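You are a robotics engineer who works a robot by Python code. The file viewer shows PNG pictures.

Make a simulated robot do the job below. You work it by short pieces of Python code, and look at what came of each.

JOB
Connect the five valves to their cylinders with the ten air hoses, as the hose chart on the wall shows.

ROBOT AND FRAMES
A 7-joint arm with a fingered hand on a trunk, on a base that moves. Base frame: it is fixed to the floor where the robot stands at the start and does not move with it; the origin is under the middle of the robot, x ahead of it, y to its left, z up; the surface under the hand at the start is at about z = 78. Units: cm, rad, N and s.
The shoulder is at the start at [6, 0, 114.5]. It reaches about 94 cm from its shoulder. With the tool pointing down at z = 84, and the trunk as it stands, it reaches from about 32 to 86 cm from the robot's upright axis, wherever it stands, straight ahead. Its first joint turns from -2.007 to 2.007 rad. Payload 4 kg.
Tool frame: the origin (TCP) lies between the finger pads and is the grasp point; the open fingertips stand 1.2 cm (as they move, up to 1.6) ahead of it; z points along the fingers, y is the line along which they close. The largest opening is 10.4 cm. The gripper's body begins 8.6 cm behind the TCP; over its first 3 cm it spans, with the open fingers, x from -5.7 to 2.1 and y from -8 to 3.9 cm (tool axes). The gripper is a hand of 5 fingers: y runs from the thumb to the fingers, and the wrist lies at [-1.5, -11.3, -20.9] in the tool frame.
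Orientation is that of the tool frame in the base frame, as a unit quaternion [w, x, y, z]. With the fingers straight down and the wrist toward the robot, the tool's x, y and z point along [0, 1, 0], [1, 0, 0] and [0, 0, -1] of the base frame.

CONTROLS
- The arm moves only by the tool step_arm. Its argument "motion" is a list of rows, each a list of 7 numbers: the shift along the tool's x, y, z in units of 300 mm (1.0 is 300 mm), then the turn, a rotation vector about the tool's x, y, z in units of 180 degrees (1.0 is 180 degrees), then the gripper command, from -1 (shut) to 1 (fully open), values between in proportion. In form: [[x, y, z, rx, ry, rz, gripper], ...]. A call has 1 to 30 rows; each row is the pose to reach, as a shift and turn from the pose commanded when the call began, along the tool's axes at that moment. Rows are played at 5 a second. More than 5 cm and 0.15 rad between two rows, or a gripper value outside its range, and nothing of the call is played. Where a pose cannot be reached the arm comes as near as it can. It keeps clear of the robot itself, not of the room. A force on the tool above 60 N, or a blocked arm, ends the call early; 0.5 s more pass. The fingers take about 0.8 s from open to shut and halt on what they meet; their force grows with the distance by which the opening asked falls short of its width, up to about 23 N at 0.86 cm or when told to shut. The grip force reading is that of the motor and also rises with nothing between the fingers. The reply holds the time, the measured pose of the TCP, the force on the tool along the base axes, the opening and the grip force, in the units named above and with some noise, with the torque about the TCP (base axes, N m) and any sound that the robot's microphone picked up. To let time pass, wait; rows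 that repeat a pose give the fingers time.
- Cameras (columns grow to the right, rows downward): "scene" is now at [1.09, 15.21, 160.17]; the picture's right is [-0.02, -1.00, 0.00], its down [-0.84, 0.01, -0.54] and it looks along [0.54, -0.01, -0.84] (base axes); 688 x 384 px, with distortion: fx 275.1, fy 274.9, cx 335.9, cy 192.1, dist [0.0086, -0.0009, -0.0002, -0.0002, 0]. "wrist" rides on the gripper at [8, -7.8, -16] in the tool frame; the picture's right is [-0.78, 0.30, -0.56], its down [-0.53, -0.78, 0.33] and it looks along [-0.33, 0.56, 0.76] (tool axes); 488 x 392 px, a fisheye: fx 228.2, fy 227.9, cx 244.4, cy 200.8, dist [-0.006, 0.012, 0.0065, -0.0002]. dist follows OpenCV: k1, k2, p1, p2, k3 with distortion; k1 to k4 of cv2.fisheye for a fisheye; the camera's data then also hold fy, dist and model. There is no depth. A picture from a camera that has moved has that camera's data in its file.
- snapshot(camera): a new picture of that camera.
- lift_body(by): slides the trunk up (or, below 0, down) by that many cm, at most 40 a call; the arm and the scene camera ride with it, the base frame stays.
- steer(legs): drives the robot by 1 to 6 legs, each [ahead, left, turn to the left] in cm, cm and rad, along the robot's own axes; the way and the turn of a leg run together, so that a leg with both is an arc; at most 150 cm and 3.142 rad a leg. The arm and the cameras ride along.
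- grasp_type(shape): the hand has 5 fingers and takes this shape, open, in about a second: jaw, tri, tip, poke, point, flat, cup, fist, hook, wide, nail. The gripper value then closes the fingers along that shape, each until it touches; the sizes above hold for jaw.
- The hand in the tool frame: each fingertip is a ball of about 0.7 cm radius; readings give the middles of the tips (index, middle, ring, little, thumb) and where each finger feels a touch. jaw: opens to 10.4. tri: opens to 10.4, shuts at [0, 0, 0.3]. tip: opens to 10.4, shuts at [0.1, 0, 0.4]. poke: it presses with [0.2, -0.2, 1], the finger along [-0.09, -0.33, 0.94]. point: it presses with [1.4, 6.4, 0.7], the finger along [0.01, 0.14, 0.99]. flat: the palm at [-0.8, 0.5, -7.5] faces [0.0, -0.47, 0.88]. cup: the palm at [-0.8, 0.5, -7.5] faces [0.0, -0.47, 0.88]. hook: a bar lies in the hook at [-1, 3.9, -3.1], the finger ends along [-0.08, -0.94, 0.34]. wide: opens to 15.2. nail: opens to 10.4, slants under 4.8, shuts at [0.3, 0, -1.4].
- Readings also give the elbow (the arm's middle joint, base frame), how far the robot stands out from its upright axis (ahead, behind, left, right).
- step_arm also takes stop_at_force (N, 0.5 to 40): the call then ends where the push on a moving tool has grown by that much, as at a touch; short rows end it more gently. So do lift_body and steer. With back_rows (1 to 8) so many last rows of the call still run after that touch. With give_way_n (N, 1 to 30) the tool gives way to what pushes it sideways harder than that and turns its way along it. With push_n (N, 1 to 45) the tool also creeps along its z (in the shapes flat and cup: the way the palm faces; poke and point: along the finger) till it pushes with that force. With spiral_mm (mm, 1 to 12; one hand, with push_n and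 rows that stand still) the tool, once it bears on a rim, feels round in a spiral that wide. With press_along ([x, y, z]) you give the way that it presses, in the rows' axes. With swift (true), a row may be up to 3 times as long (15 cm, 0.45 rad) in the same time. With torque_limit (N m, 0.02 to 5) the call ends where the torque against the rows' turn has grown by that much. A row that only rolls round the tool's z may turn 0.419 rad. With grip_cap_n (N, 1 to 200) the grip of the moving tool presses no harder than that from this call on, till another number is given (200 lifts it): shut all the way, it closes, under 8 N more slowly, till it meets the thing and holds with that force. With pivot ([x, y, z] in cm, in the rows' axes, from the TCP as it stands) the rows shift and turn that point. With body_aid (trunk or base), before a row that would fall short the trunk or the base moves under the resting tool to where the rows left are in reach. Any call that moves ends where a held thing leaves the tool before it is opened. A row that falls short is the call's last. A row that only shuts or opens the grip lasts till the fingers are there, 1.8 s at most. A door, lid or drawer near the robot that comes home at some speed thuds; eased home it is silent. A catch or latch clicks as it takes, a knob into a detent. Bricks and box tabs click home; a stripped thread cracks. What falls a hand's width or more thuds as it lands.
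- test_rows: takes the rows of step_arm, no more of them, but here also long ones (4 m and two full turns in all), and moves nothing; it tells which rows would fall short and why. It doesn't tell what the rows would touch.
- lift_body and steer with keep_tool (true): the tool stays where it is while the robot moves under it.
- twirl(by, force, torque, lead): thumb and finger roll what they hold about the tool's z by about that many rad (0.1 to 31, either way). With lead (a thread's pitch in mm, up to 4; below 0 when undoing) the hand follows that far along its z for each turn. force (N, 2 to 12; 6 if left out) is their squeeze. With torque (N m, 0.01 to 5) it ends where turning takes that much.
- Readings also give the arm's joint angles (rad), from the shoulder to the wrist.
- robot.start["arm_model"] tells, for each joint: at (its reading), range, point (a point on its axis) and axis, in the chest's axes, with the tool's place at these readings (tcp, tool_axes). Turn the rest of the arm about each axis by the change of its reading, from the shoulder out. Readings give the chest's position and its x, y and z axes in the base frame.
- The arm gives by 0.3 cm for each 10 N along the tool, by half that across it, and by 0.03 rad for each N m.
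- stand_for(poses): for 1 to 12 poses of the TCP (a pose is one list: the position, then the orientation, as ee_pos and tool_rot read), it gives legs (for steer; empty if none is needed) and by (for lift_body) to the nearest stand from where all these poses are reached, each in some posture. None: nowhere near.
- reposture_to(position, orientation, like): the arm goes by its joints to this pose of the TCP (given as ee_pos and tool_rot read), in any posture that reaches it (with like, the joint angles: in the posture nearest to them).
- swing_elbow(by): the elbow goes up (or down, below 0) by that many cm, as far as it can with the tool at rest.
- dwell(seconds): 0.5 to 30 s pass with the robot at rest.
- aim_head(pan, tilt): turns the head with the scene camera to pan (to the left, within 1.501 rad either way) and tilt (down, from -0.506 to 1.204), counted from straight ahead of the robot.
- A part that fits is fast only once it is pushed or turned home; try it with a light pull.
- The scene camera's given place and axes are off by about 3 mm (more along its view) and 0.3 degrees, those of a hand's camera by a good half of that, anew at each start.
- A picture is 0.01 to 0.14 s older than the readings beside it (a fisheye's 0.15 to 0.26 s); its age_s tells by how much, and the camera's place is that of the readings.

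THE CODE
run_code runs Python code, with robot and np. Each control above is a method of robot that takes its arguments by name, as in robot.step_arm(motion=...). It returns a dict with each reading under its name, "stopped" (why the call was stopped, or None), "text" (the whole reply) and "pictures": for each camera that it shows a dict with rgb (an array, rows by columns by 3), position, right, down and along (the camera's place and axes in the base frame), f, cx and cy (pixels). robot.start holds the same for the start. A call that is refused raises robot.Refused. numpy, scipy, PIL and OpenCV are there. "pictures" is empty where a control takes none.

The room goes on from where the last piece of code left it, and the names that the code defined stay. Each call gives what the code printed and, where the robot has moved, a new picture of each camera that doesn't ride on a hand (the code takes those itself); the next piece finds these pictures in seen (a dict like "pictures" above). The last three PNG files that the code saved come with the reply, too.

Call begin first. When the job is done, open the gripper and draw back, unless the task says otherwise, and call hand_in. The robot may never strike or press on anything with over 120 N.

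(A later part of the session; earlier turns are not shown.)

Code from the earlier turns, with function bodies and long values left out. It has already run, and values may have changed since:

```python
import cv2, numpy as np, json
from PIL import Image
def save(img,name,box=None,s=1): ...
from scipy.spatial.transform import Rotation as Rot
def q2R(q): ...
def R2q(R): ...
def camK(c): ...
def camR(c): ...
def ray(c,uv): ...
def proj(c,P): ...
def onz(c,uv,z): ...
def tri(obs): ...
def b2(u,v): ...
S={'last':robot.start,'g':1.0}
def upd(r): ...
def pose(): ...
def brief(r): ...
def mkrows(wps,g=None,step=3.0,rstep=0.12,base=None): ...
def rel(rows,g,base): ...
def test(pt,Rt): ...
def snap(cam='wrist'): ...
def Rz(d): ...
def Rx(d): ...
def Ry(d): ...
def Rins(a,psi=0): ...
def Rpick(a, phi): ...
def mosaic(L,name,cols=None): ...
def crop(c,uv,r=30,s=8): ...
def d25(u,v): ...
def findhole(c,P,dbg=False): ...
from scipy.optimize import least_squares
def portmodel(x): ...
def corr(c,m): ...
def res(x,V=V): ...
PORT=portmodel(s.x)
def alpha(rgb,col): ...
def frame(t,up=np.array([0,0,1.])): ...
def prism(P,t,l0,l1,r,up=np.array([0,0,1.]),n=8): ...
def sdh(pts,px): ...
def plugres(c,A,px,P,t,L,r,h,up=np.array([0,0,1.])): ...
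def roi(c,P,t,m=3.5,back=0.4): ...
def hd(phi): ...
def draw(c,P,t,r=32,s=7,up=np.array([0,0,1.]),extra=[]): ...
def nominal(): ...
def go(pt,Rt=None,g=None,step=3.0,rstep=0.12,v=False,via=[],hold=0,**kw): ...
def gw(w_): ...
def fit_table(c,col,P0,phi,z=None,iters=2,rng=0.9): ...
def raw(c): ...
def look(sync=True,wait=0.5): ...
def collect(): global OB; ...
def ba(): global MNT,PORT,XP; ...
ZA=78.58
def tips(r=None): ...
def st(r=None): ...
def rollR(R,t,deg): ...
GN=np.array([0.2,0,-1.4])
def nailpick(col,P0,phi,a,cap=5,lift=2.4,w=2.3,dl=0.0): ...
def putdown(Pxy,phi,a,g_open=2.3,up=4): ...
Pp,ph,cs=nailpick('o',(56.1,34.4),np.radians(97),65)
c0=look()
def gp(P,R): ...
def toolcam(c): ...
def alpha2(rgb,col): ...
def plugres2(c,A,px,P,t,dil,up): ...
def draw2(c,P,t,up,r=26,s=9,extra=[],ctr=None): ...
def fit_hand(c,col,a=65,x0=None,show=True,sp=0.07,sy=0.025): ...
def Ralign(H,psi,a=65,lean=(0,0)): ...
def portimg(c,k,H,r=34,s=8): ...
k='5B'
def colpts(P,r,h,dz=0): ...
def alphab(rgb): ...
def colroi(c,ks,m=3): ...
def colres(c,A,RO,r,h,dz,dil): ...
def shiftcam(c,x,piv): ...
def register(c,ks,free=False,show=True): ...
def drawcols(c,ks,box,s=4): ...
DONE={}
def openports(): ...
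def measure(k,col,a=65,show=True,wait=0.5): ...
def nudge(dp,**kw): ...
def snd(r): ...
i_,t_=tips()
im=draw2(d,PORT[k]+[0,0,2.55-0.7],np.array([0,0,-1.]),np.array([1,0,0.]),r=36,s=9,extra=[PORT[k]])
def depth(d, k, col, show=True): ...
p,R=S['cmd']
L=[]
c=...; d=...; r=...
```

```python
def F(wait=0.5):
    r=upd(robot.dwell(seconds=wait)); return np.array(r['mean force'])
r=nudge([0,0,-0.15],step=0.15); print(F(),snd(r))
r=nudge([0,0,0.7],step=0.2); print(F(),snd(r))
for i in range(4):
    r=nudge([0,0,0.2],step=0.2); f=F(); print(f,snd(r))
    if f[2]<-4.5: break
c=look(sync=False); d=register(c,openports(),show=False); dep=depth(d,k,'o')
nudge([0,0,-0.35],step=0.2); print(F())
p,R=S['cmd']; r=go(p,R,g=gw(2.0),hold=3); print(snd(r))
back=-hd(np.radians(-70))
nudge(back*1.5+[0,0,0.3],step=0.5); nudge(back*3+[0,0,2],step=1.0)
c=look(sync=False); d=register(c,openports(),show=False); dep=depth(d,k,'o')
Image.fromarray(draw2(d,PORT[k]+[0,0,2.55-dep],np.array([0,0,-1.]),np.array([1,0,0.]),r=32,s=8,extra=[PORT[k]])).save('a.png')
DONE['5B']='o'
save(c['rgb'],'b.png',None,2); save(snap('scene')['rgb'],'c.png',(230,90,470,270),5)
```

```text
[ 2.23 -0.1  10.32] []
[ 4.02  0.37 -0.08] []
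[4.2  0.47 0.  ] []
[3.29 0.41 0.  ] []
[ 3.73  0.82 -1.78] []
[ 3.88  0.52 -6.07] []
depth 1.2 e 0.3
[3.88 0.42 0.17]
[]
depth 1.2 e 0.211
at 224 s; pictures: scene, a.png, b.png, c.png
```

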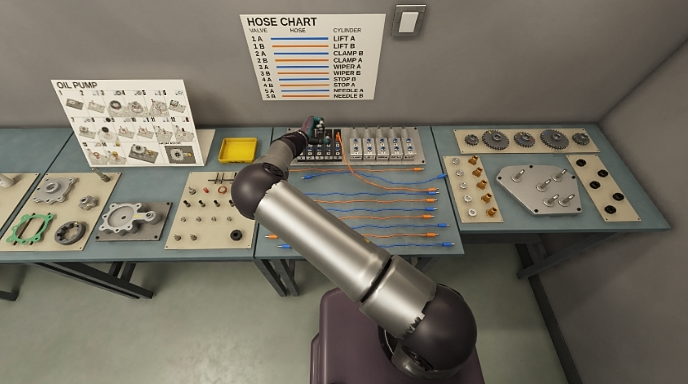

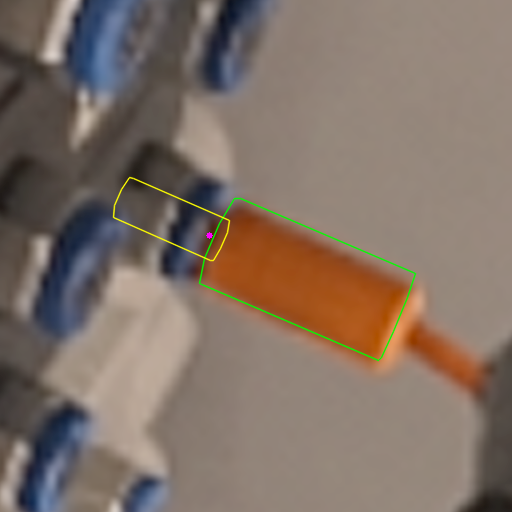

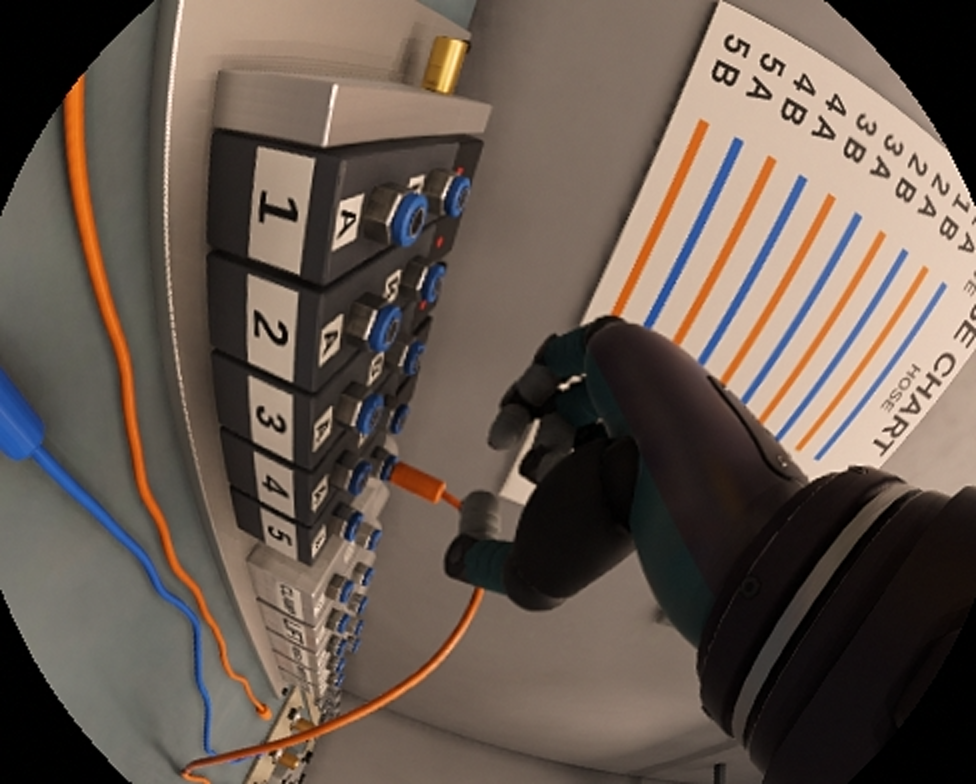

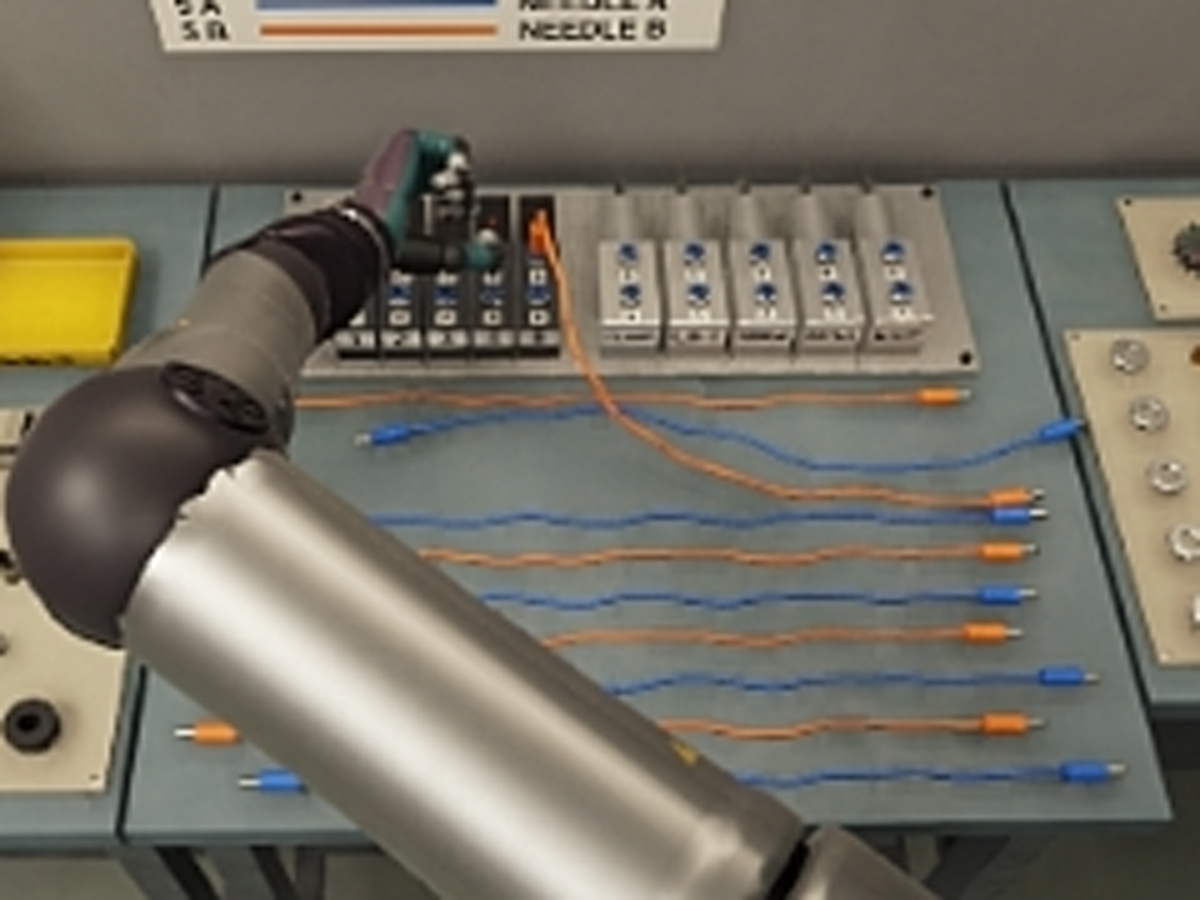

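```python
class Fail(Exception): pass
def find_sleeves(c,col,box,z=None,res=0.1):
    # top view of the colour mask; returns sleeves (x,y,heading of axis)
    z=ZA if z is None else z
    x0,x1,y0,y1=box; xs=np.arange(x1,x0,-res); ys=np.arange(y1,y0,-res)
    X,Y=np.meshgrid(xs,ys,indexing='ij'); uv=proj(c,np.c_[X.ravel(),Y.ravel(),np.full(X.size,z)]).astype(np.float32)
    top=cv2.remap(c['rgb'],uv[:,0].reshape(X.shape),uv[:,1].reshape(X.shape),cv2.INTER_CUBIC)
    return top
def topview(c,box,z=None,res=0.06,grid=5):
    top=find_sleeves(c,'o',box,z,res).copy(); x0,x1,y0,y1=box
    for x in np.arange(np.ceil(x0/grid)*grid,x1,grid):
        v=int((x1-x)/res); cv2.putText(top,str(int(x)),(2,v+4),0,0.45,(255,255,0),1)
        for y in np.arange(np.ceil(y0/grid)*grid,y1,grid):
            cv2.drawMarker(top,(int((y1-y)/res),v),(255,255,0),cv2.MARKER_CROSS,5,1)
    for y in np.arange(np.ceil(y0/grid)*grid,y1,grid): cv2.putText(top,str(int(y)),(int((y1-y)/res)-8,12),0,0.45,(255,255,0),1)
    return top
def locate(c,col,P0,phi,rng=1.5,dphi=(-30,-15,0,15,30)):
    A=alpha(c['rgb'],col); best=None
    for dp in dphi:
      t=hd(phi+np.radians(dp)); a_=np.array([-t[1],t[0],0])
      ins=np.array([t*u+a_*v for u in(-1,-.5,0,.5,1) for v in(-.4,0,.4)])
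      out=np.array([t*u+a_*v for u in(-1,0,1) for v in(-1.0,1.0)]+[t*1.8+a_*v for v in(-.4,0,.4)]+[-t*1.8+a_*v for v in(-.6,.6)])
      g=np.arange(-rng,rng+.01,0.2); D=np.array([[P0[0]+dx,P0[1]+dy,ZA] for dx in g for dy in g])
      def sm(o):
          uv=proj(c,(D[:,None]+o[None]).reshape(-1,3)).astype(np.float32)
          return cv2.remap(A.astype(np.float32),uv[:,0].reshape(len(D),-1),uv[:,1].reshape(len(D),-1),cv2.INTER_LINEAR).mean(1)
      sc=sm(ins)-sm(out)-0.01*np.linalg.norm(D[:,:2]-np.array(P0[:2]),axis=1); i=sc.argmax()
      if best is None or sc[i]>best[0]: best=(sc[i],D[i],phi+np.radians(dp))
    return fit_table(c,col,best[1],best[2],rng=0,iters=3)+(best[0],)
def hover(col,P0,phi,a=65,w=2.3,via=[],rng=1.5):
    Rp=Rpick(a,np.degrees(phi)); P0=np.array([P0[0],P0[1],ZA])
    T=P0-4*hd(phi)+[0,0,4.5]-Rp@GN
    r=go(T,Rp,g=gw(w),via=list(via)+[(T+[0,0,4],Rp)])
    if r['stopped']: raise Fail('hover')
    c=look(); Pp,ph,e,sc=locate(c,col,P0,phi,rng); print('plug',Pp,round(np.degrees(ph),1),'e',round(e,3),'sc',round(sc,2))
    S['img']=[draw(c,Pp,hd(ph),r=36,s=5)]; S['c']=c
    if e>0.17 or sc<0.5: mosaic(S['img'],'a.png'); save(c['rgb'],'b.png',None,2); raise Fail('bad fit')
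    return Pp,ph
def grab(col,Pp,ph,a=65,dl=0.0,lift=2.4,w=2.3):
    Rp=Rpick(a,np.degrees(ph)); Pg=Pp+dl*hd(ph)
    r=go(Pg+[0,0,1.1]-Rp@GN,Rp,g=gw(w),via=[(Pg+[0,0,3.5]-Rp@GN,Rp)],step=2)
    r=go(Pg+[0,0,-0.6]-Rp@GN,Rp,step=0.15,stop_at_force=3.0)
    c1=look(sync=False); gz=(c1['pose'][0]+c1['pose'][1]@GN); print('G at',gz,c1['r'].get('touch'))
    S['img'].append(crop(c1,(245,240),36,5))
    if gz[2]>79.15: mosaic(S['img'],'a.png'); save(c1['rgb'],'b.png',None,2); raise Fail('too high')
    p,R=S['cmd']
    r=go(p,R,g=-1,hold=6,grip_cap_n=5,push_n=3,press_along=list(R.T@[0,0,-1.]))
    p,R=S['cmd']
    r=go(p+[0,0,lift],R,step=0.8)
    p,R=S['cmd']; r=go(p,R,g=-1,hold=3,grip_cap_n=10)
    c3=look(); print(st())
    if c3['r']['width']<0.3: S['img'].append(crop(c3,(245,240),36,5)); mosaic(S['img'],'a.png'); raise Fail('empty')
    H=fit_hand(c3,col,a); S['img'].append(cv2.resize(H['img'],(360,360))); mosaic(S['img'],'a.png'); return H
def overview(name='c.png'):
    c=snap('scene'); save(c['rgb'],name,(230,90,470,270),4); return c
nudge([-4,2,5])
Pp,ph=hover('b',(59.6,24.3),np.radians(100))
H=grab('b',Pp,ph)
```

```text
plug [59.89 24.28 78.58] 102.9 e 0.097 sc 1.0
t=233 pos=[59.79 24.75 77.5 ] F=[0.1 1.5 0.4] w=2.47 gf=0.0 STOP:stopped in row 10: the force on the tool changed by as much as was asked; the commanded pose now lies on the row's line, as far along as the tool got
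G at [59.82 24.28 78.81] [[-0.18, 1.41, -0.66], None, None, None, None]
z idx 81.01 th 81.17 tips [ 0.5   0.84 -1.24] [ 0.3  -1.32 -1.5 ] touch [[0.38, 0.33, -1.13], None, None, None, [0.44, -0.75, -1.2]] w 0.44 gf 9.7 F [-0.3, 0.13, -0.25]
hand: along -0.18 out 0.19 y 0.02 pitch 3.6 yaw -1.6 dil 0.63 e 0.123 tip [ 2.4  -0.29 -0.06]
at 239 s; pictures: scene, a.png
```

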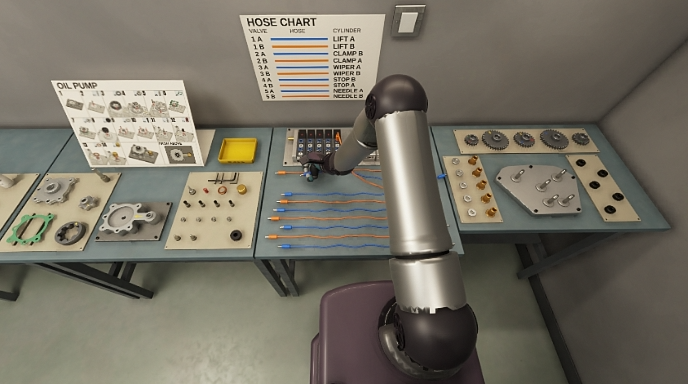

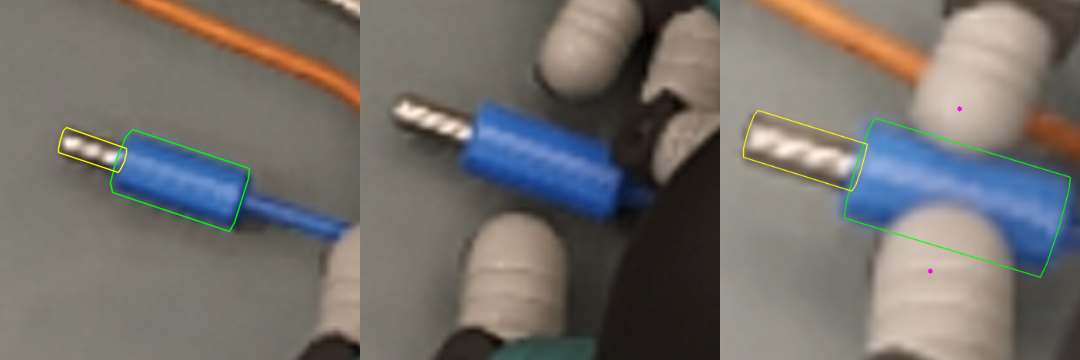

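```python
def gpos():
    p,R=S['cmd']; return p+R@GN
def carry(k,col,psi,mid,a=65,up=None):
    p,R=S['cmd']; g0=gpos()
    r=go(*gp(up if up is not None else (g0[0],g0[1]-1,87),R),step=1.5)
    if r['stopped']: raise Fail('lift')
    Ri=Rins(a,psi)
    r=go(*gp(mid,Ri),step=1.5,rstep=0.08,stop_at_force=None) if False else go(*gp(mid,Ri),step=1.5,rstep=0.08)
    if r['stopped']: raise Fail('turn')
    c=look(); print(st()); H=fit_hand(c,col,a); return H
def lineup(k,col,psi,H,a=65):
    Ri=Ralign(H,psi,a)
    r=go(PORT[k]+[0,0,3]-Ri@H['tip'],Ri,step=1.2,via=[(PORT[k]-2*hd(np.radians(psi))+[0,0,4.5]-Ri@H['tip'],Ri)])
    if r['stopped']: raise Fail('approach')
    d,H,off=measure(k,col,a,show=False); Ri=Ralign(H,psi,a); L=[H['img']]
    dp=S['cmd'][0]-d['pose'][0]
    r=go(PORT[k]+[0,0,0.9]-Ri@H['tip']+dp,Ri,step=0.7,stop_at_force=4)
    if r['stopped']: raise Fail('descent')
    d,H,off=measure(k,col,a,show=False)
    nudge(-off+[0,0,0.4],step=0.5)
    d,H,off=measure(k,col,a); L.append(portimg(d,k,H,s=7)); mosaic(L,'a.png'); save(d['rgb'],'b.png',None,1.5)
    return d,H,off
k,col,psi='5A','b',-45
H=carry(k,col,psi,(61,21,92))
d,H,off=lineup(k,col,psi,H)
```

```text
z idx 91.67 th 91.64 tips [ 0.45  0.77 -1.3 ] [ 0.56 -1.28 -1.48] touch [[0.38, 0.29, -1.11], None, None, None, [0.36, -0.71, -1.2]] w 0.43 gf 10.9 F [0.5, -0.15, -0.17]
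hand: along -0.17 out 0.20 y -0.08 pitch -14.3 yaw 1.5 dil -0.82 e 0.151 tip [ 2.77 -0.27 -0.79]
hand: along -0.10 out 0.20 y -0.08 pitch -9.9 yaw -1.1 dil -0.73 e 0.120 tip [ 2.63 -0.34 -0.6 ]
reg [ 0.08 -0.08  0.11] [-2.  -1.   0.1] [-0.78  0.69  0.34 -0.  ] 8 e 0.114
tip-port [-0.02 -0.15  0.42] axis [ 0.02 -0.03 -1.  ] F [0.35, 0.06, -0.15]
at 254 s; pictures: scene, a.png, b.png
```

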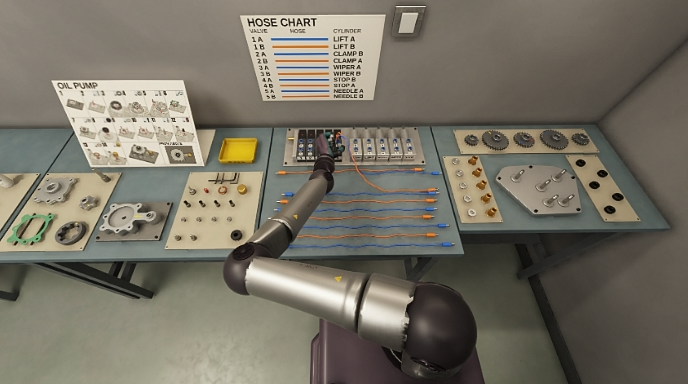

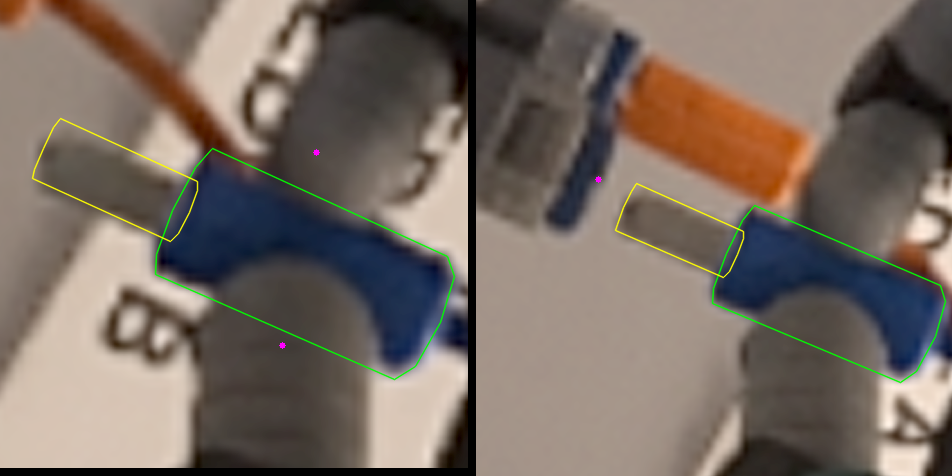

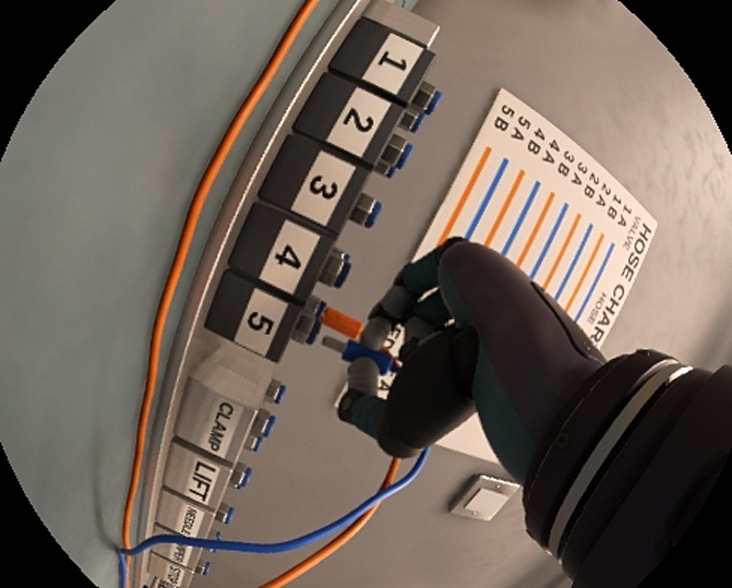

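```python
def boxres(c,A,px,P,t,dw,dl):
    e=proj(c,[P-t*1.2,P+t*1.2]); m=e.mean(0); u=e[1]-e[0]; hl=np.linalg.norm(u)/2; u/=2*hl; n=np.array([-u[1],u[0]])
    v=P-c['position']; w_=np.cross(v,t); w_/=np.linalg.norm(w_); q=proj(c,[P+w_*0.59,P-w_*0.59]); hw=abs((q[0]-q[1])@n)/2
    ww=(q[0]-q[1]); ww/=np.linalg.norm(ww); n2=np.array([ww[1],-ww[0]]); n2*=np.sign(n2@u)
    a_=np.abs((px-m)@n2)-hl*(u@n2)-dl; b_=np.abs((px-m)@n)-hw-dw
    sg=lambda s:1/(1+np.exp(np.clip(s/0.6,-30,30)))
    stub=sg(np.abs((px-m)@n)-hw*0.35)*((px-m)@u<0)*0.7
    return np.maximum(sg(a_)*sg(b_),stub)-A[px[:,1],px[:,0]]
def fit_hand(c,col,a=65,x0=None,show=True,sp=0.06,sy=0.035):
    ct=toolcam(c); A=alpha2(c['rgb'],col); ti,tt=tips(c['r']); mid=(ti+tt)/2
    ar=np.radians(a); t0=np.array([np.sin(ar),0,np.cos(ar)]); n0=np.array([-np.cos(ar),0,np.sin(ar)]); ey=np.array([0,1.,0])
    def pt(x):
        t=t0+x[3]*n0+x[4]*ey; t/=np.linalg.norm(t); return mid+x[0]*t0+x[1]*n0+x[2]*ey,t
    x=np.array([-0.1,0.2,0,0,0.,0.0,0.0]) if x0 is None else x0.copy()
    def vis(px):
        d=ray(ct,px); keep=np.ones(len(px),bool)
        for Q,rad in [(tt+k*np.array([0,-0.4,-0.05]),0.9) for k in range(5)]+[(ti,0.72),(ti+[0,0.4,-0.3],0.75)]:
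            v=Q-ct['position']; keep&=np.linalg.norm(np.cross(d,v),axis=1)>rad
        return px[keep]
    for it in range(3):
        P,t=pt(x); px=vis(roi(ct,P,t,m=6 if it==0 else 3,back=0.0))
        def f(y):
            y=y-1; P,t=pt(y)
            return np.r_[boxres(ct,A,px,P,t,y[5],y[6])/0.3,(y[1]-0.2)/0.06,y[2]/0.1,y[3]/sp,y[4]/sy]
        so=least_squares(f,x+1,diff_step=1e-3); x=so.x-1
    P,t=pt(x); e=float(np.sqrt(np.mean(so.fun[:-4]**2))*0.3)
    H=dict(P=P,t=t,tip=P+t*2.55,x=x,e=e,img=draw2(ct,P,t,n0,extra=[ti,tt]),mid=mid,n0=n0)
    if show: print(f"hand: along {x[0]:.2f} out {x[1]:.2f} y {x[2]:.2f} pitch {np.degrees(x[3]):.1f} yaw {np.degrees(x[4]):.1f} dil {x[5]:.2f} {x[6]:.2f} e {e:.3f} tip {H['tip']}")
    return H
for x in (cs[1],cs[2],c0): fit_hand(x,'o')
d,H,off=measure(k,col); Image.fromarray(portimg(d,k,H)).save('a.png')
```

```text
hand: along -0.17 out 0.18 y 0.05 pitch -0.5 yaw 0.4 dil 0.79 2.43 e 0.151 tip [ 2.4  -0.19 -0.36]
hand: along -0.14 out 0.19 y 0.03 pitch 1.1 yaw -0.9 dil 0.52 1.99 e 0.134 tip [ 2.33 -0.21 -0.22]
hand: along -0.24 out 0.20 y -0.04 pitch 0.4 yaw -0.3 dil 0.52 2.05 e 0.139 tip [ 2.35 -0.24 -0.24]
hand: along -0.13 out 0.21 y -0.07 pitch -2.6 yaw 1.8 dil -0.91 0.90 e 0.112 tip [ 2.49 -0.21 -0.3 ]
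reg [ 0.08 -0.09  0.12] [-2.  -0.9 -0.1] [-0.79  0.69  0.34 -0.  ] 8 e 0.114
tip-port [ 0.3  -0.28  0.49] axis [ 0.14 -0.08 -0.99] F [-0.19, -0.25, -0.22]
at 254 s; pictures: scene, a.png
```

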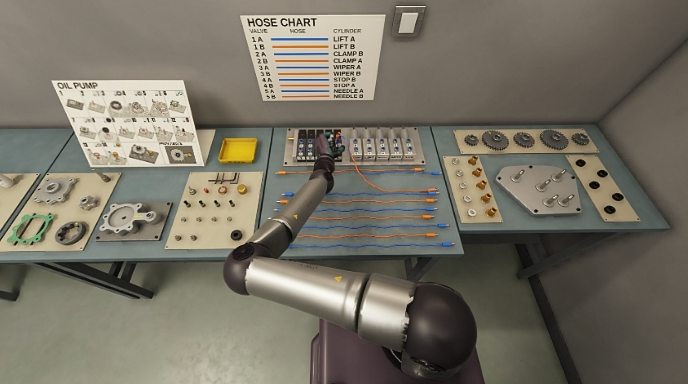

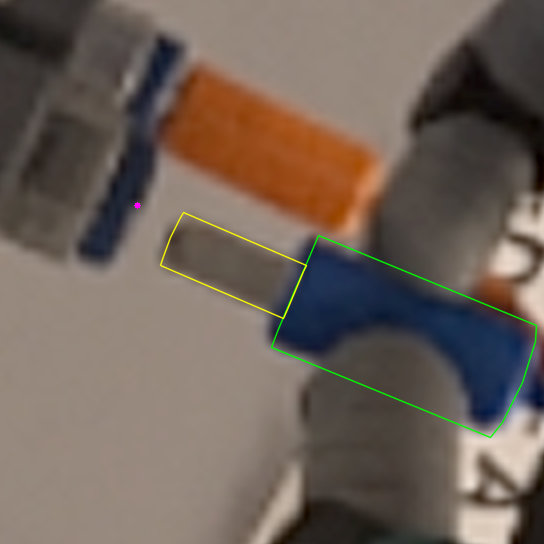

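```python
def realign(k,col,psi,d,H,h=0.4,a=65):
    Ri=Ralign(H,psi,a); dp=S['cmd'][0]-d['pose'][0]
    Rc=S['cmd'][1]@d['pose'][1].T@Ri
    go(PORT[k]+[0,0,h]-Ri@H['tip']+dp,Rc,step=0.5,rstep=0.04)
    return measure(k,col,a)
def probe(k,col,d,H,off,bias=np.zeros(3),a=65,target=-0.5):
    nudge((-off+bias)*[1,1,0]); L=[]; f0=F()
    z=off[2]
    for i in range(6):
        dz=max(-0.25,target-z-0.02) if i else -max(z-0.0,0.1)
        r=nudge([0,0,dz],step=0.125,stop_at_force=3.5)
        d,H,off=measure(k,col,a,show=False); f=np.array(d['r']['mean force']); z=off[2]
        print('  off',off,'F',f,f"along {H['x'][0]:.2f} pitch {np.degrees(H['x'][3]):.1f} yaw {np.degrees(H['x'][4]):.1f} e {H['e']:.2f}",snd(r) or '')
        L.append(portimg(d,k,H,r=30,s=6))
        if r['stopped'] or f[2]>4.2 or z<=target+0.05: break
    mosaic(L,'a.png',4); return d,H,off,f
d,H,off=realign(k,col,psi,d,H)
d,H,off,f=probe(k,col,d,H,off)
```

```text
hand: along -0.13 out 0.22 y -0.08 pitch -2.2 yaw 1.6 dil -0.81 0.67 e 0.117 tip [ 2.49 -0.22 -0.28]
reg [ 0.02 -0.07  0.02] [-2.1  0.6  1.1] [-0.64  0.69  0.34 -0.  ] 12 e 0.101
tip-port [ 0.01 -0.02  0.41] axis [-0.   -0.01 -1.  ] F [-0.16, -0.09, -0.63]
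  off [-0.06  0.05  0.08] F [0.07 0.24 0.36] along -0.15 pitch -2.6 yaw 1.7 e 0.11 
  off [-0.07 -0.06 -0.13] F [ 0.43 -0.56  1.36] along -0.18 pitch -1.3 yaw 0.8 e 0.11 
  off [-0.07 -0.04 -0.27] F [-0.03 -0.17  3.22] along -0.22 pitch -0.6 yaw 0.4 e 0.11 
  off [-0.05 -0.04 -0.5 ] F [0.21 0.52 2.9 ] along -0.23 pitch -1.4 yaw 0.9 e 0.11
at 266 s; pictures: scene, a.png
```

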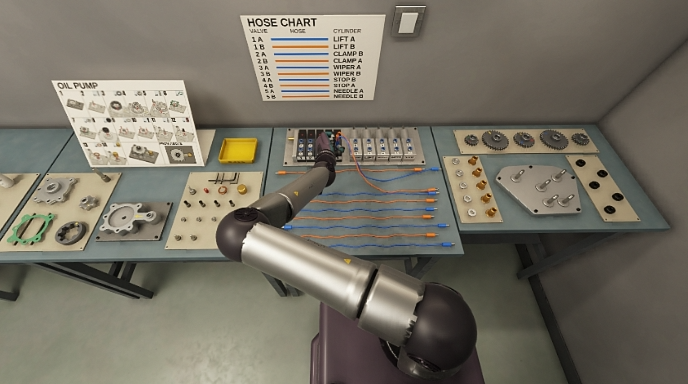

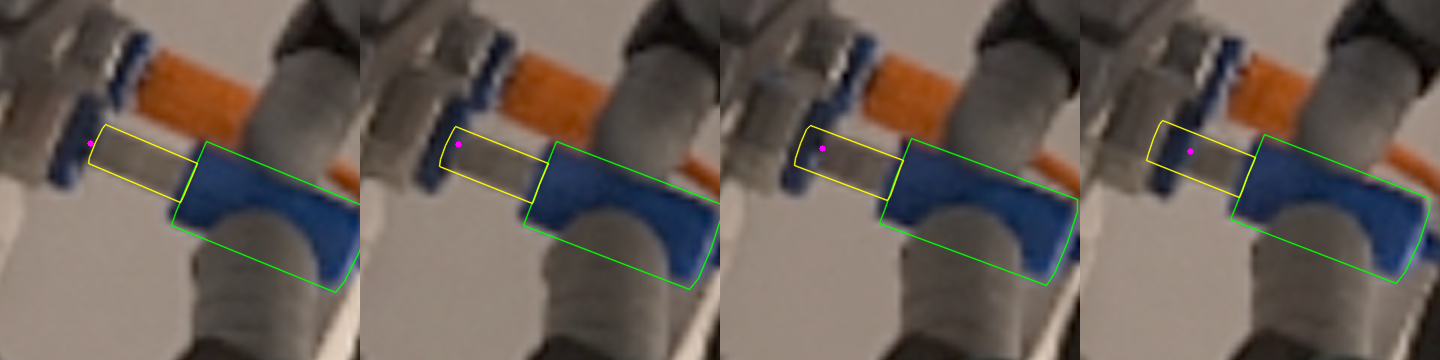

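```python
DN=np.array([0,0,-1.]); EX=np.array([1.,0,0])
def upimg(d,k,dep=1.2): return draw2(d,PORT[k]+[0,0,2.5-dep],DN,EX,r=30,s=6,extra=[PORT[k]])
def midoff(k):
    c=look(sync=False); d=register(c,openports(),show=False); p,R=d['pose']; i_,t_=tips(); return d,p+R@(i_+t_)/2-PORT[k]
def seat(k,col,psi,regrip=True,h=2.15):
    L=[]; heard=[]
    for i in range(4):
        r=nudge([0,0,-0.2],step=0.1); f=F(); heard+=snd(r)
        if f[2]>5: break
    print('seal',f,heard)
    if regrip:
        nudge([0,0,0.25],step=0.25)
        p,R=S['cmd']; r=go(p,R,g=gw(1.8),hold=3)
        d,m=midoff(k); dep=depth(d,k,col); L.append(upimg(d,k,dep)); print('mid',m)
        if dep<0.55 or dep>1.4: mosaic(L,'a.png'); save(d['rgb'],'b.png',None,2); raise Fail('not standing')
        nudge(np.array([0,0,h])-m,step=0.3)
    p,R=S['cmd']; r=go(p,R,g=-1,hold=5,grip_cap_n=200); print(st())
    for i in range(9):
        r=nudge([0,0,-0.25],step=0.125,stop_at_force=15); heard+=snd(r); f=F(); heard+=snd(S['last']); print('  ',f,S['last']['gripper_force'],heard)
        if any('snap' in x for x in heard) or f[2]>21 or r['stopped']: break
    d,m=midoff(k); L.append(upimg(d,k)); print('mid',m)
    if not any('snap' in x for x in heard): mosaic(L,'a.png'); raise Fail('no snap')
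    nudge([0,0,0.7],step=0.2)
    for i in range(8):
        r=nudge([0,0,0.2],step=0.2); f=F()
        if f[2]<-4.5: break
    d,m2=midoff(k); L.append(upimg(d,k)); print('pull',f,'mid',m2,snd(r))
    if f[2]>-4.5: mosaic(L,'a.png'); raise Fail('pull')
    nudge([0,0,-0.35],step=0.2)
    DONE[k]=col; S['L']=L
def release(k,col,psi,dist=4.5):
    p,R=S['cmd']; r=go(p,R,g=gw(1.9),hold=3)
    back=-hd(np.radians(psi))
    nudge(back*1.5+[0,0,0.3],step=0.5); nudge(back*(dist-1.5)+[0,0,1.5],step=1.0)
    c=look(sync=False); d=register(c,openports(),show=False); L=S['L']+[upimg(d,k)]; mosaic(L,'a.png'); return d
seat(k,col,psi); d=release(k,col,psi); overview()
```

```text
seal [-0.4  -0.2   5.62] []
depth 0.62 e 0.188
mid [-0.01  0.35  1.77]
z idx 86.08 th 86.33 tips [ 0.44  0.93 -1.35] [ 0.33 -1.06 -1.58] touch [[0.48, 0.53, -1.04], None, None, None, [0.36, -0.63, -1.4]] w 0.63 gf 23.6 F [0.53, 0.86, 0.18]
   [0.55 0.67 3.68] 23.1 []
   [0.45 1.19 6.41] 23.0 []
   [ 0.01  0.97 10.03] 22.9 []
   [-0.53  0.95 12.88] 23.6 []
   [-0.71  1.32  9.05] 23.3 ['heard: snap']
mid [-0.02  0.14  1.28]
pull [-0.31  0.13  0.07] mid [-0.03 -0.01  3.05] []
Traceback (most recent call last):
  File "code35", line 37, in <module>
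    seat(k,col,psi); d=release(k,col,psi); overview()
    ~~~~^^^^^^^^^^^
  File "code35", line 29, in seat
    if f[2]>-4.5: mosaic(L,'a.png'); raise Fail('pull')
                                     ^^^^^^^^^^^^^^^^^^
Fail: pull
at 293 s; pictures: scene, a.png
```

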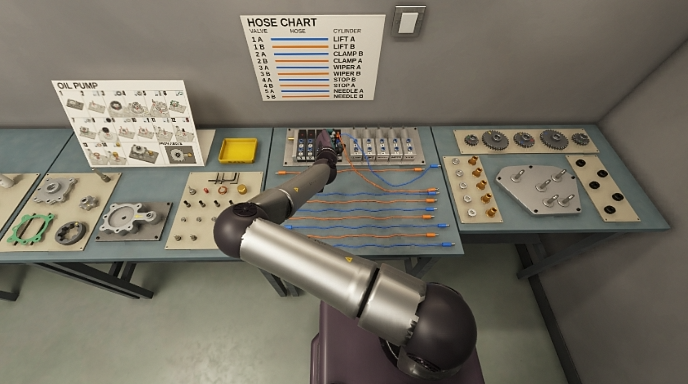

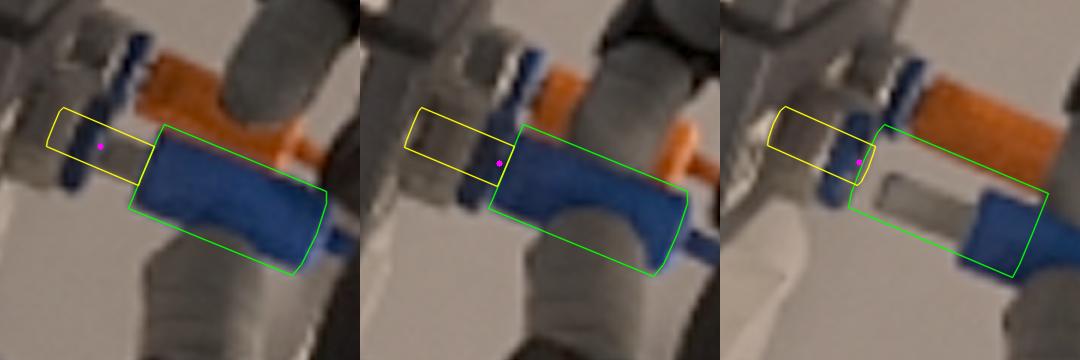

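```python
print(st())
d,H,off=measure(k,col)
d,H,off,f=probe(k,col,d,H,off)
def logstep(dz,n,stop,L=None):
    for i in range(n):
        r=nudge([0,0,dz],step=0.1); s1=snd(r); d,m=midoff(k); f=np.array(d['r']['mean force']); print(f"cmd z {S['cmd'][0][2]:.2f} mid {m} F {f} gf {d['r']['gripper_force']}",s1+snd(d['r']))
        if L is not None: L.append(upimg(d,k))
        if stop(f,m): break
L=[]
logstep(-0.2,14,lambda f,m:f[2]>17,L)
mosaic(L[-8:],'a.png',4)
```

```text
z idx 87.17 th 87.46 tips [ 0.51  0.96 -1.28] [ 0.35 -1.06 -1.49] touch [[0.5, 0.58, -1.16], None, None, None, [0.49, -0.62, -1.18]] w 0.44 gf 23.6 F [0.35, -0.42, -0.12]
hand: along 0.05 out 0.20 y -0.02 pitch -0.4 yaw 0.2 dil -0.87 1.06 e 0.112 tip [ 2.71 -0.07 -0.12]
reg [ 0.03 -0.16  0.12] [0.4 0.  0.6] [-0.61  0.69  0.34 -0.  ] 12 e 0.104
tip-port [ 0.11 -0.3   0.47] axis [ 0.   -0.05 -1.  ] F [0.03, -0.14, -0.6]
  off [ 0.01 -0.04  0.12] F [-0.12 -0.3   2.3 ] along 0.08 pitch 0.2 yaw -0.3 e 0.11 
t=298 pos=[69.35 12.89 86.77] F=[ 0.7 -0.2  1.6] w=0.4 gf=22.8 STOP:stopped in row 2: the force on the tool changed by as much as was asked; the commanded pose now lies on the row's line, as far along as the tool got
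  off [-0.07  0.01  0.1 ] F [ 0.72 -0.4   1.22] along 0.11 pitch 0.6 yaw -0.6 e 0.11 ["stopped in row 2: the force on the tool changed by as much as was asked; the commanded pose now lies on the row's line, as far along as the tool got"]
cmd z 86.57 mid [-0.21  0.31  2.73] F [0.35 0.11 5.85] gf 22.4 []
cmd z 86.37 mid [-0.19  0.35  2.66] F [0.43 0.14 9.21] gf 23.0 []
cmd z 86.17 mid [-0.16  0.38  2.68] F [ 1.82 -0.01 11.91] gf 22.9 []
cmd z 85.97 mid [-0.1   0.3   2.63] F [ 1.93 -0.07 13.2 ] gf 22.8 []
cmd z 85.77 mid [-0.09  0.25  2.54] F [ 1.77 -0.21 16.33] gf 22.8 []
OFF 0.87 0.007 t: 306.1
ee_pos: [69.67, 12.81, 86.37]
tool_rot: [0.51, 0.309, 0.772, -0.221]
wrist_force: [2.1, -1.6, 17.6]
moment: [0.16, 0.16, -0.02]
width: 0.34
gripper_force: 23.1
shape: nail
fingertips: [[0.43, 0.79, -1.3], [-0.82, -0.2, -5.93], [-2.49, -0.38, -6.48], [-3.68, -0.46, -7.01], [-0.06, -1.11, -1.64]]
touch: [[0.17, 0.35, -1.22], -, -, -, [0.15, -0.55, -1.22]]
joint angles: [-1.107, 1.606, -1.02
t=306 pos=[69.67 12.81 86.37] F=[ 2.1 -1.6 17.6] w=0.34 gf=23.1 STOP:off
cmd z 86.37 mid [-0.07  0.31  2.45] F [ 2.28 -0.44 17.08] gf 23.4 []
at 307 s; pictures: scene, a.png
```

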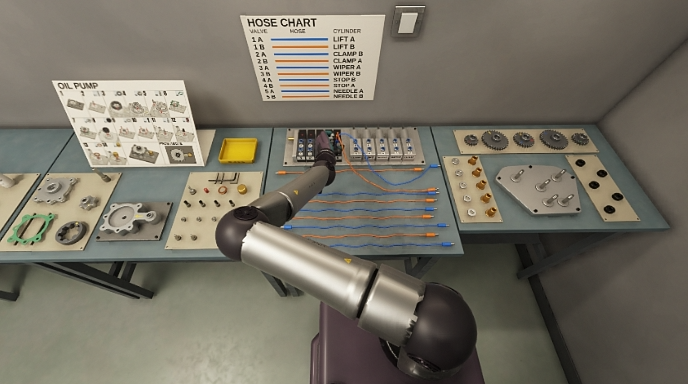

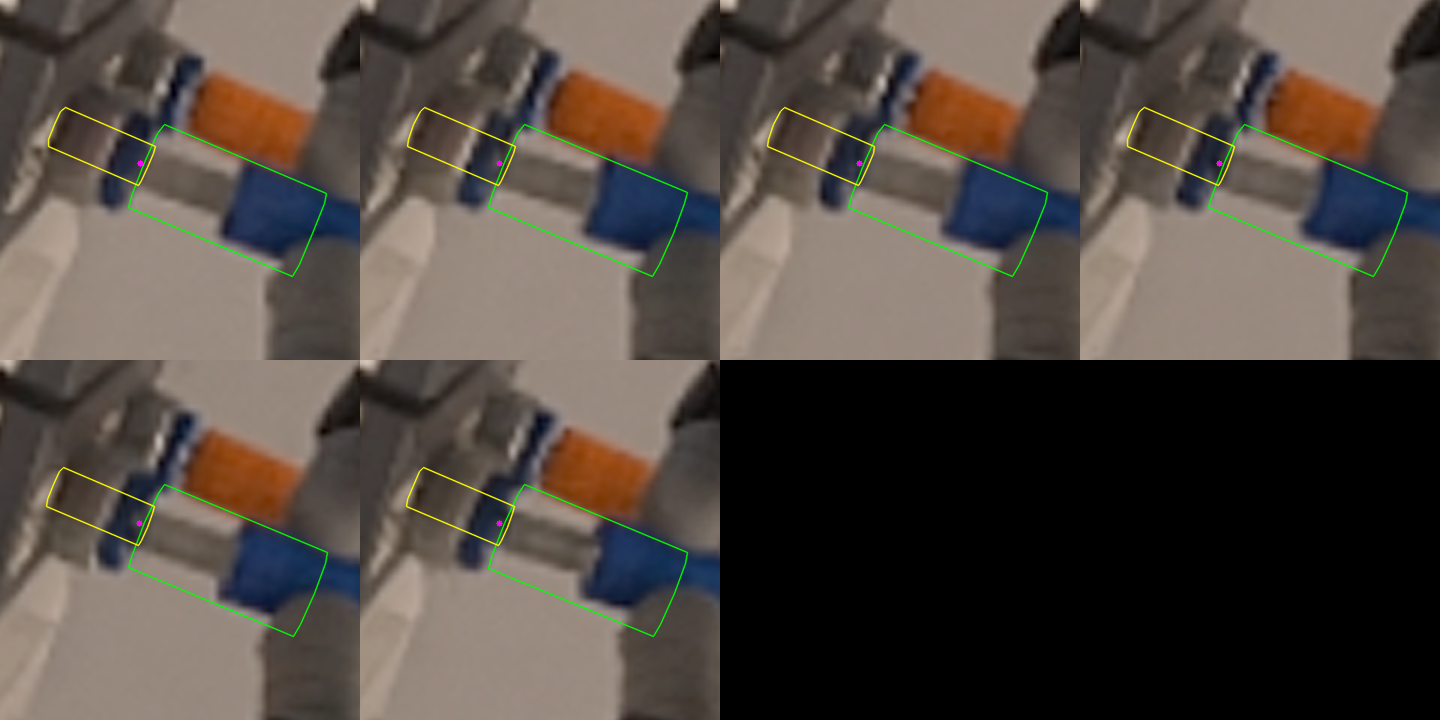

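```python
def go(pt,Rt=None,g=None,step=3.0,rstep=0.12,v=False,via=[],hold=0,**kw):
    if g is None: g=S['g']
    S['g']=g
    rows=mkrows(list(via)+[(pt,Rt)],g,step,rstep,base=S['cmd']); rows+= [rows[-1]]*hold
    while rows:
        ch,rows=rows[:30],rows[30:]
        r=upd(robot.step_arm(motion=rel(ch,g,S['cmd']),**kw))
        S['cmd']=ch[-1]; p,R=pose()
        off=np.linalg.norm(p-ch[-1][0]); ang=np.linalg.norm(Rot.from_matrix(R.T@ch[-1][1]).as_rotvec())
        if r['stopped'] or 'push_n' in kw: S['cmd']=(p,R)
        elif off>0.8+0.07*np.linalg.norm(r['wrist_force']) or ang>0.04:
            print('OFF',round(off,2),round(ang,3),snd(r)); S['cmd']=(p,R); r['stopped']='off'
        if r['stopped']:
            if 'as was asked' not in r['stopped']: print(brief(r))
            return r
    if v: print(brief(r))
    return r
S['cmd']=(S['cmd'][0]-[0,0,0.8],S['cmd'][1])
nudge([0,0,1.5],step=0.3)
d,m=midoff(k); print(m,st()); H=fit_hand(d,col)
nudge(-m*[1,1,0]+[-0.03,0.0,0]); d,m=midoff(k); print(m)
L=[upimg(d,k)]
logstep(-0.2,6,lambda f,m:f[2]>4,L)
mosaic(L[-8:],'a.png',4)
```

```text
[-0.11  0.23  3.05] z idx 87.16 th 87.52 tips [ 0.43  0.79 -1.3 ] [ 0.17 -1.04 -1.47] touch [[0.29, 0.36, -1.2], None, None, None, [0.18, -0.72, -1.2]] w 0.31 gf 23.4 F [-0.24, -0.19, -0.12]
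hand: along -0.05 out 0.21 y -0.07 pitch -2.3 yaw 1.6 dil -0.81 0.51 e 0.110 tip [ 2.52 -0.13 -0.23]
[-0.04 -0.03  3.06]
cmd z 86.87 mid [-0.05 -0.04  2.89] F [-0.15  0.26 -0.48] gf 22.5 []
cmd z 86.67 mid [-0.07 -0.04  2.68] F [ 0.15 -0.16 -0.02] gf 23.4 []
cmd z 86.47 mid [-0.01 -0.04  2.53] F [0.05 0.52 2.81] gf 22.8 []
cmd z 86.27 mid [-0.05 -0.01  2.52] F [0.87 0.06 5.08] gf 22.8 []
at 315 s; pictures: scene, a.png
```

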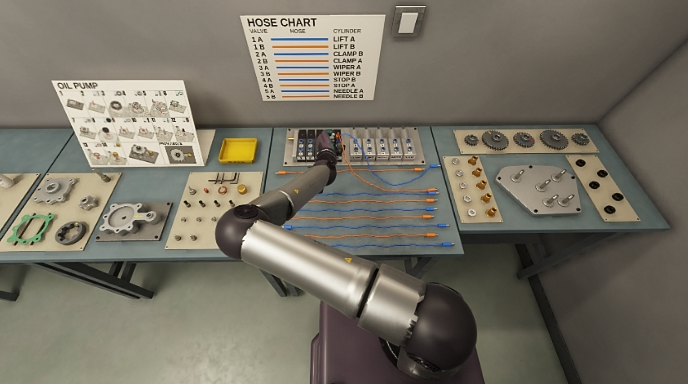

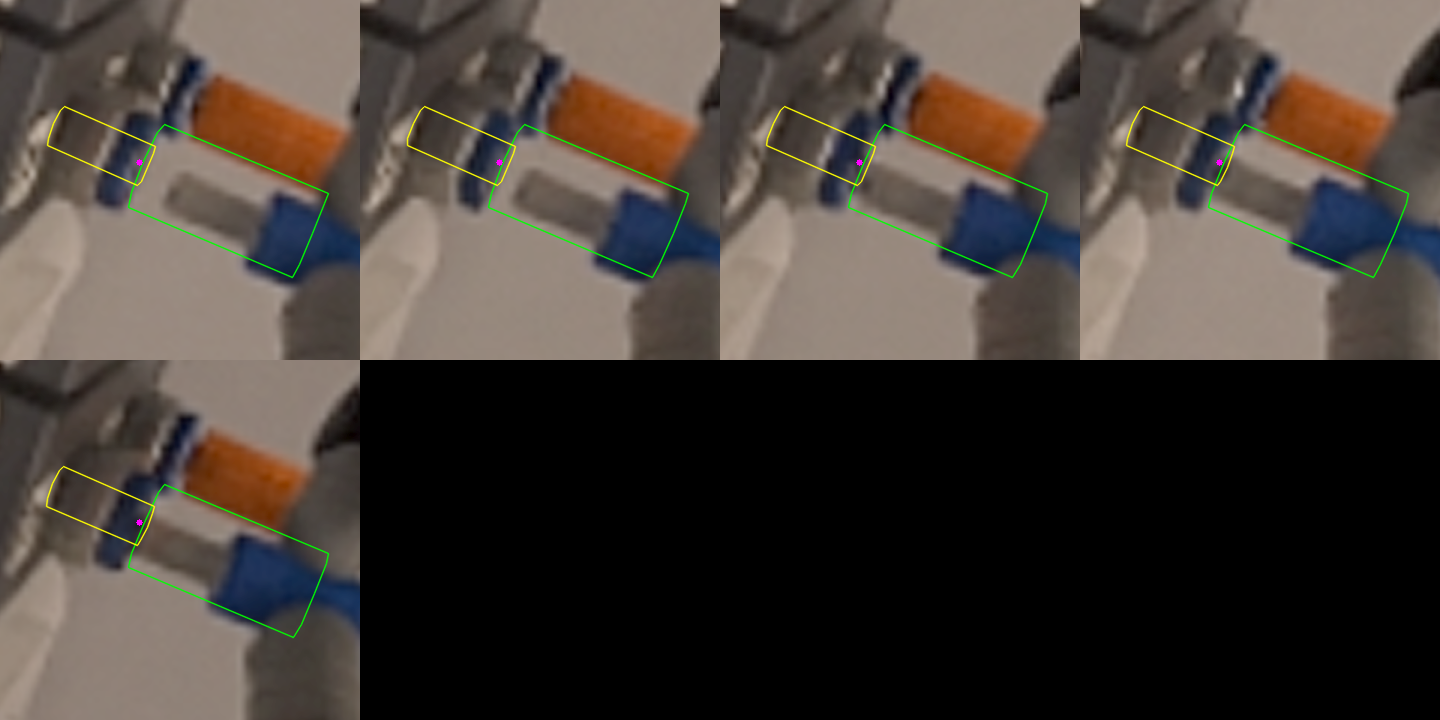

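```python
def enter(k,col,biases=(0,0.18,-0.18,0.36,-0.36),a=65,verbose=False):
    L=[]
    for b in biases:
        d,H,off=measure(k,col,a,show=False)
        if off[2]<0.2:
            nudge([0,0,0.35-off[2]+max(0,d['r']['mean force'][2])/17],step=0.25); d,H,off=measure(k,col,a,show=False)
        v=PORT[k]-d['position']; v[2]=0; v/=np.linalg.norm(v)
        for j in range(2):
            e=(v*b-off)*[1,1,0]
            if np.linalg.norm(e)<0.05: break
            nudge(e); d,H,off=measure(k,col,a,show=False)
        z=off[2]; log=[]
        for i in range(8):
            dz=-0.2 if i else -max(z-0.05,0.1)
            r=nudge([0,0,dz],step=0.1,**({} if i else dict(stop_at_force=5)))
            d,H,off=measure(k,col,a,show=False); f=np.array(d['r']['mean force']); z=off[2]
            log.append(f"{z:.2f}/{f[2]:.1f}")
            if f[2]>4.3 or z<=-0.45: break
        print('bias',b,' '.join(log),'off',off,'F',f,f"along {H['x'][0]:.2f} pitch {np.degrees(H['x'][3]):.1f} yaw {np.degrees(H['x'][4]):.1f} e {H['e']:.2f} w {d['r']['width']}")
        L.append(portimg(d,k,H,r=30,s=6)); mosaic(L,'a.png',4)
        if z<=-0.4: return d,H,off
        if H['e']>0.25 or abs(H['x'][0])>0.7: raise Fail('plug shifted')
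    raise Fail('no hole')
d,H,off=enter(k,col,(0.1,0.3,-0.1,-0.3))
```

```text
bias 0.1 0.10/-0.4 -0.04/1.7 -0.18/2.6 -0.27/5.6 off [ 0.27 -0.13 -0.27] F [-0.37 -1.04  5.63] along -0.15 pitch -1.2 yaw 0.7 e 0.11 w 0.29
bias 0.3 0.08/-0.0 -0.00/1.6 -0.20/4.3 off [ 0.29 -0.16 -0.2 ] F [-0.44 -1.33  4.33] along -0.04 pitch -1.6 yaw 1.2 e 0.11 w 0.29
bias -0.1 0.12/0.7 0.07/4.6 off [-0.07  0.    0.07] F [ 0.53 -0.67  4.59] along -0.07 pitch -2.7 yaw 1.8 e 0.11 w 0.28
bias -0.3 0.12/0.6 0.09/5.0 off [-0.24  0.05  0.09] F [0.43 0.33 5.  ] along -0.06 pitch -2.5 yaw 1.7 e 0.11 w 0.28
Traceback (most recent call last):
  File "code38", line 25, in <module>
    d,H,off=enter(k,col,(0.1,0.3,-0.1,-0.3))
            ~~~~~^^^^^^^^^^^^^^^^^^^^^^^^^^^
  File "code38", line 24, in enter
    raise Fail('no hole')
Fail: no hole
at 345 s; pictures: scene, a.png
```

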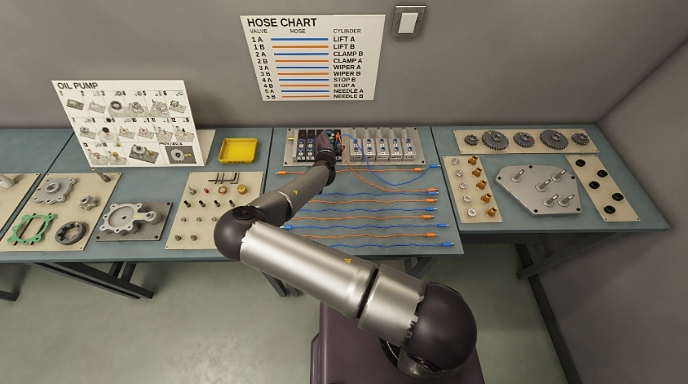

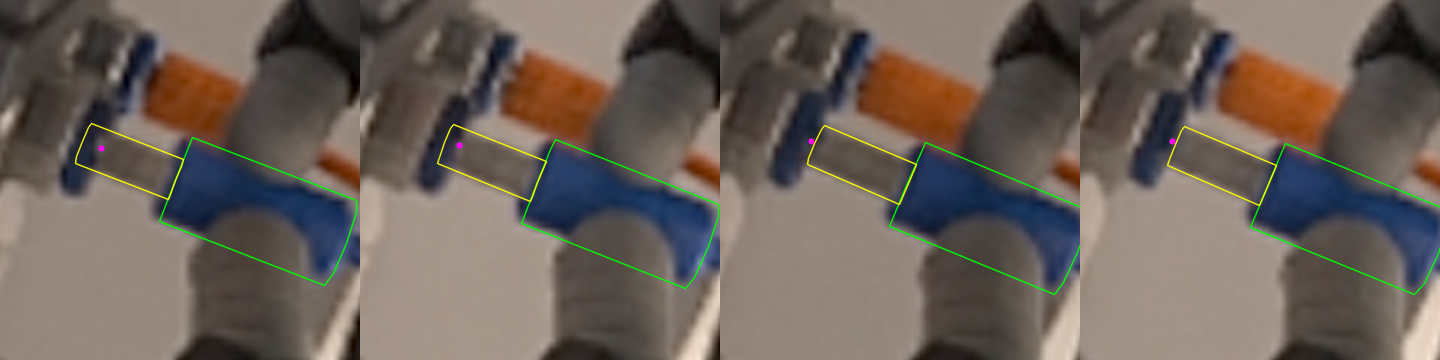

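```python
def enter(k,col,biases=(0,0.18,-0.18,0.36,-0.36),a=65,verbose=False):
    L=[]
    for b in biases:
        d,H,off=measure(k,col,a,show=False)
        if off[2]<0.2:
            nudge([0,0,0.35-off[2]+max(0,d['r']['mean force'][2])/17],step=0.25); d,H,off=measure(k,col,a,show=False)
        v=PORT[k]-d['position']; v[2]=0; v/=np.linalg.norm(v)
        for j in range(2):
            e=(v*b-off)*[1,1,0]
            if np.linalg.norm(e)<0.05: break
            nudge(e); d,H,off=measure(k,col,a,show=False)
        z=off[2]; log=[]
        for i in range(8):
            dz=-0.2 if i else -max(z-0.05,0.1)
            r=nudge([0,0,dz],step=0.1,**({} if i else dict(stop_at_force=5)))
            d,H,off=measure(k,col,a,show=False); f=np.array(d['r']['mean force']); z=off[2]
            log.append(f"{z:.2f}/{f[2]:.1f}")
            if f[2]>(3.6 if z>-0.1 else 7) or z<=-0.42: break
            if z<-0.1 and np.linalg.norm(f[:2])>0.8: nudge(np.r_[f[:2],0]*0.05)
        print('bias',b,' '.join(log),'off',off,'F',f,f"along {H['x'][0]:.2f} pitch {np.degrees(H['x'][3]):.1f} yaw {np.degrees(H['x'][4]):.1f} e {H['e']:.2f} w {d['r']['width']}")
        L.append(portimg(d,k,H,r=30,s=6)); mosaic(L,'a.png',4); S['L']=L[-1:]
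        if z<=-0.38: return d,H,off
        if H['e']>0.25 or abs(H['x'][0])>0.7: raise Fail('plug shifted')
    raise Fail('no hole')
d,H,off=enter(k,col,(0.22,))
L=[]
logstep(-0.2,14,lambda f,m:f[2]>16,L)
mosaic(L[-8:],'a.png',4)
```

```text
bias 0.22 0.01/0.0 -0.12/1.2 -0.18/3.6 -0.24/6.0 -0.28/8.7 off [ 0.28 -0.13 -0.28] F [0.14 0.35 8.66] along -0.06 pitch -3.3 yaw 2.2 e 0.11 w 0.27
Traceback (most recent call last):
  File "code39", line 26, in <module>
    d,H,off=enter(k,col,(0.22,))
            ~~~~~^^^^^^^^^^^^^^^
  File "code39", line 25, in enter
    raise Fail('no hole')
Fail: no hole
at 356 s; pictures: scene, a.png
```

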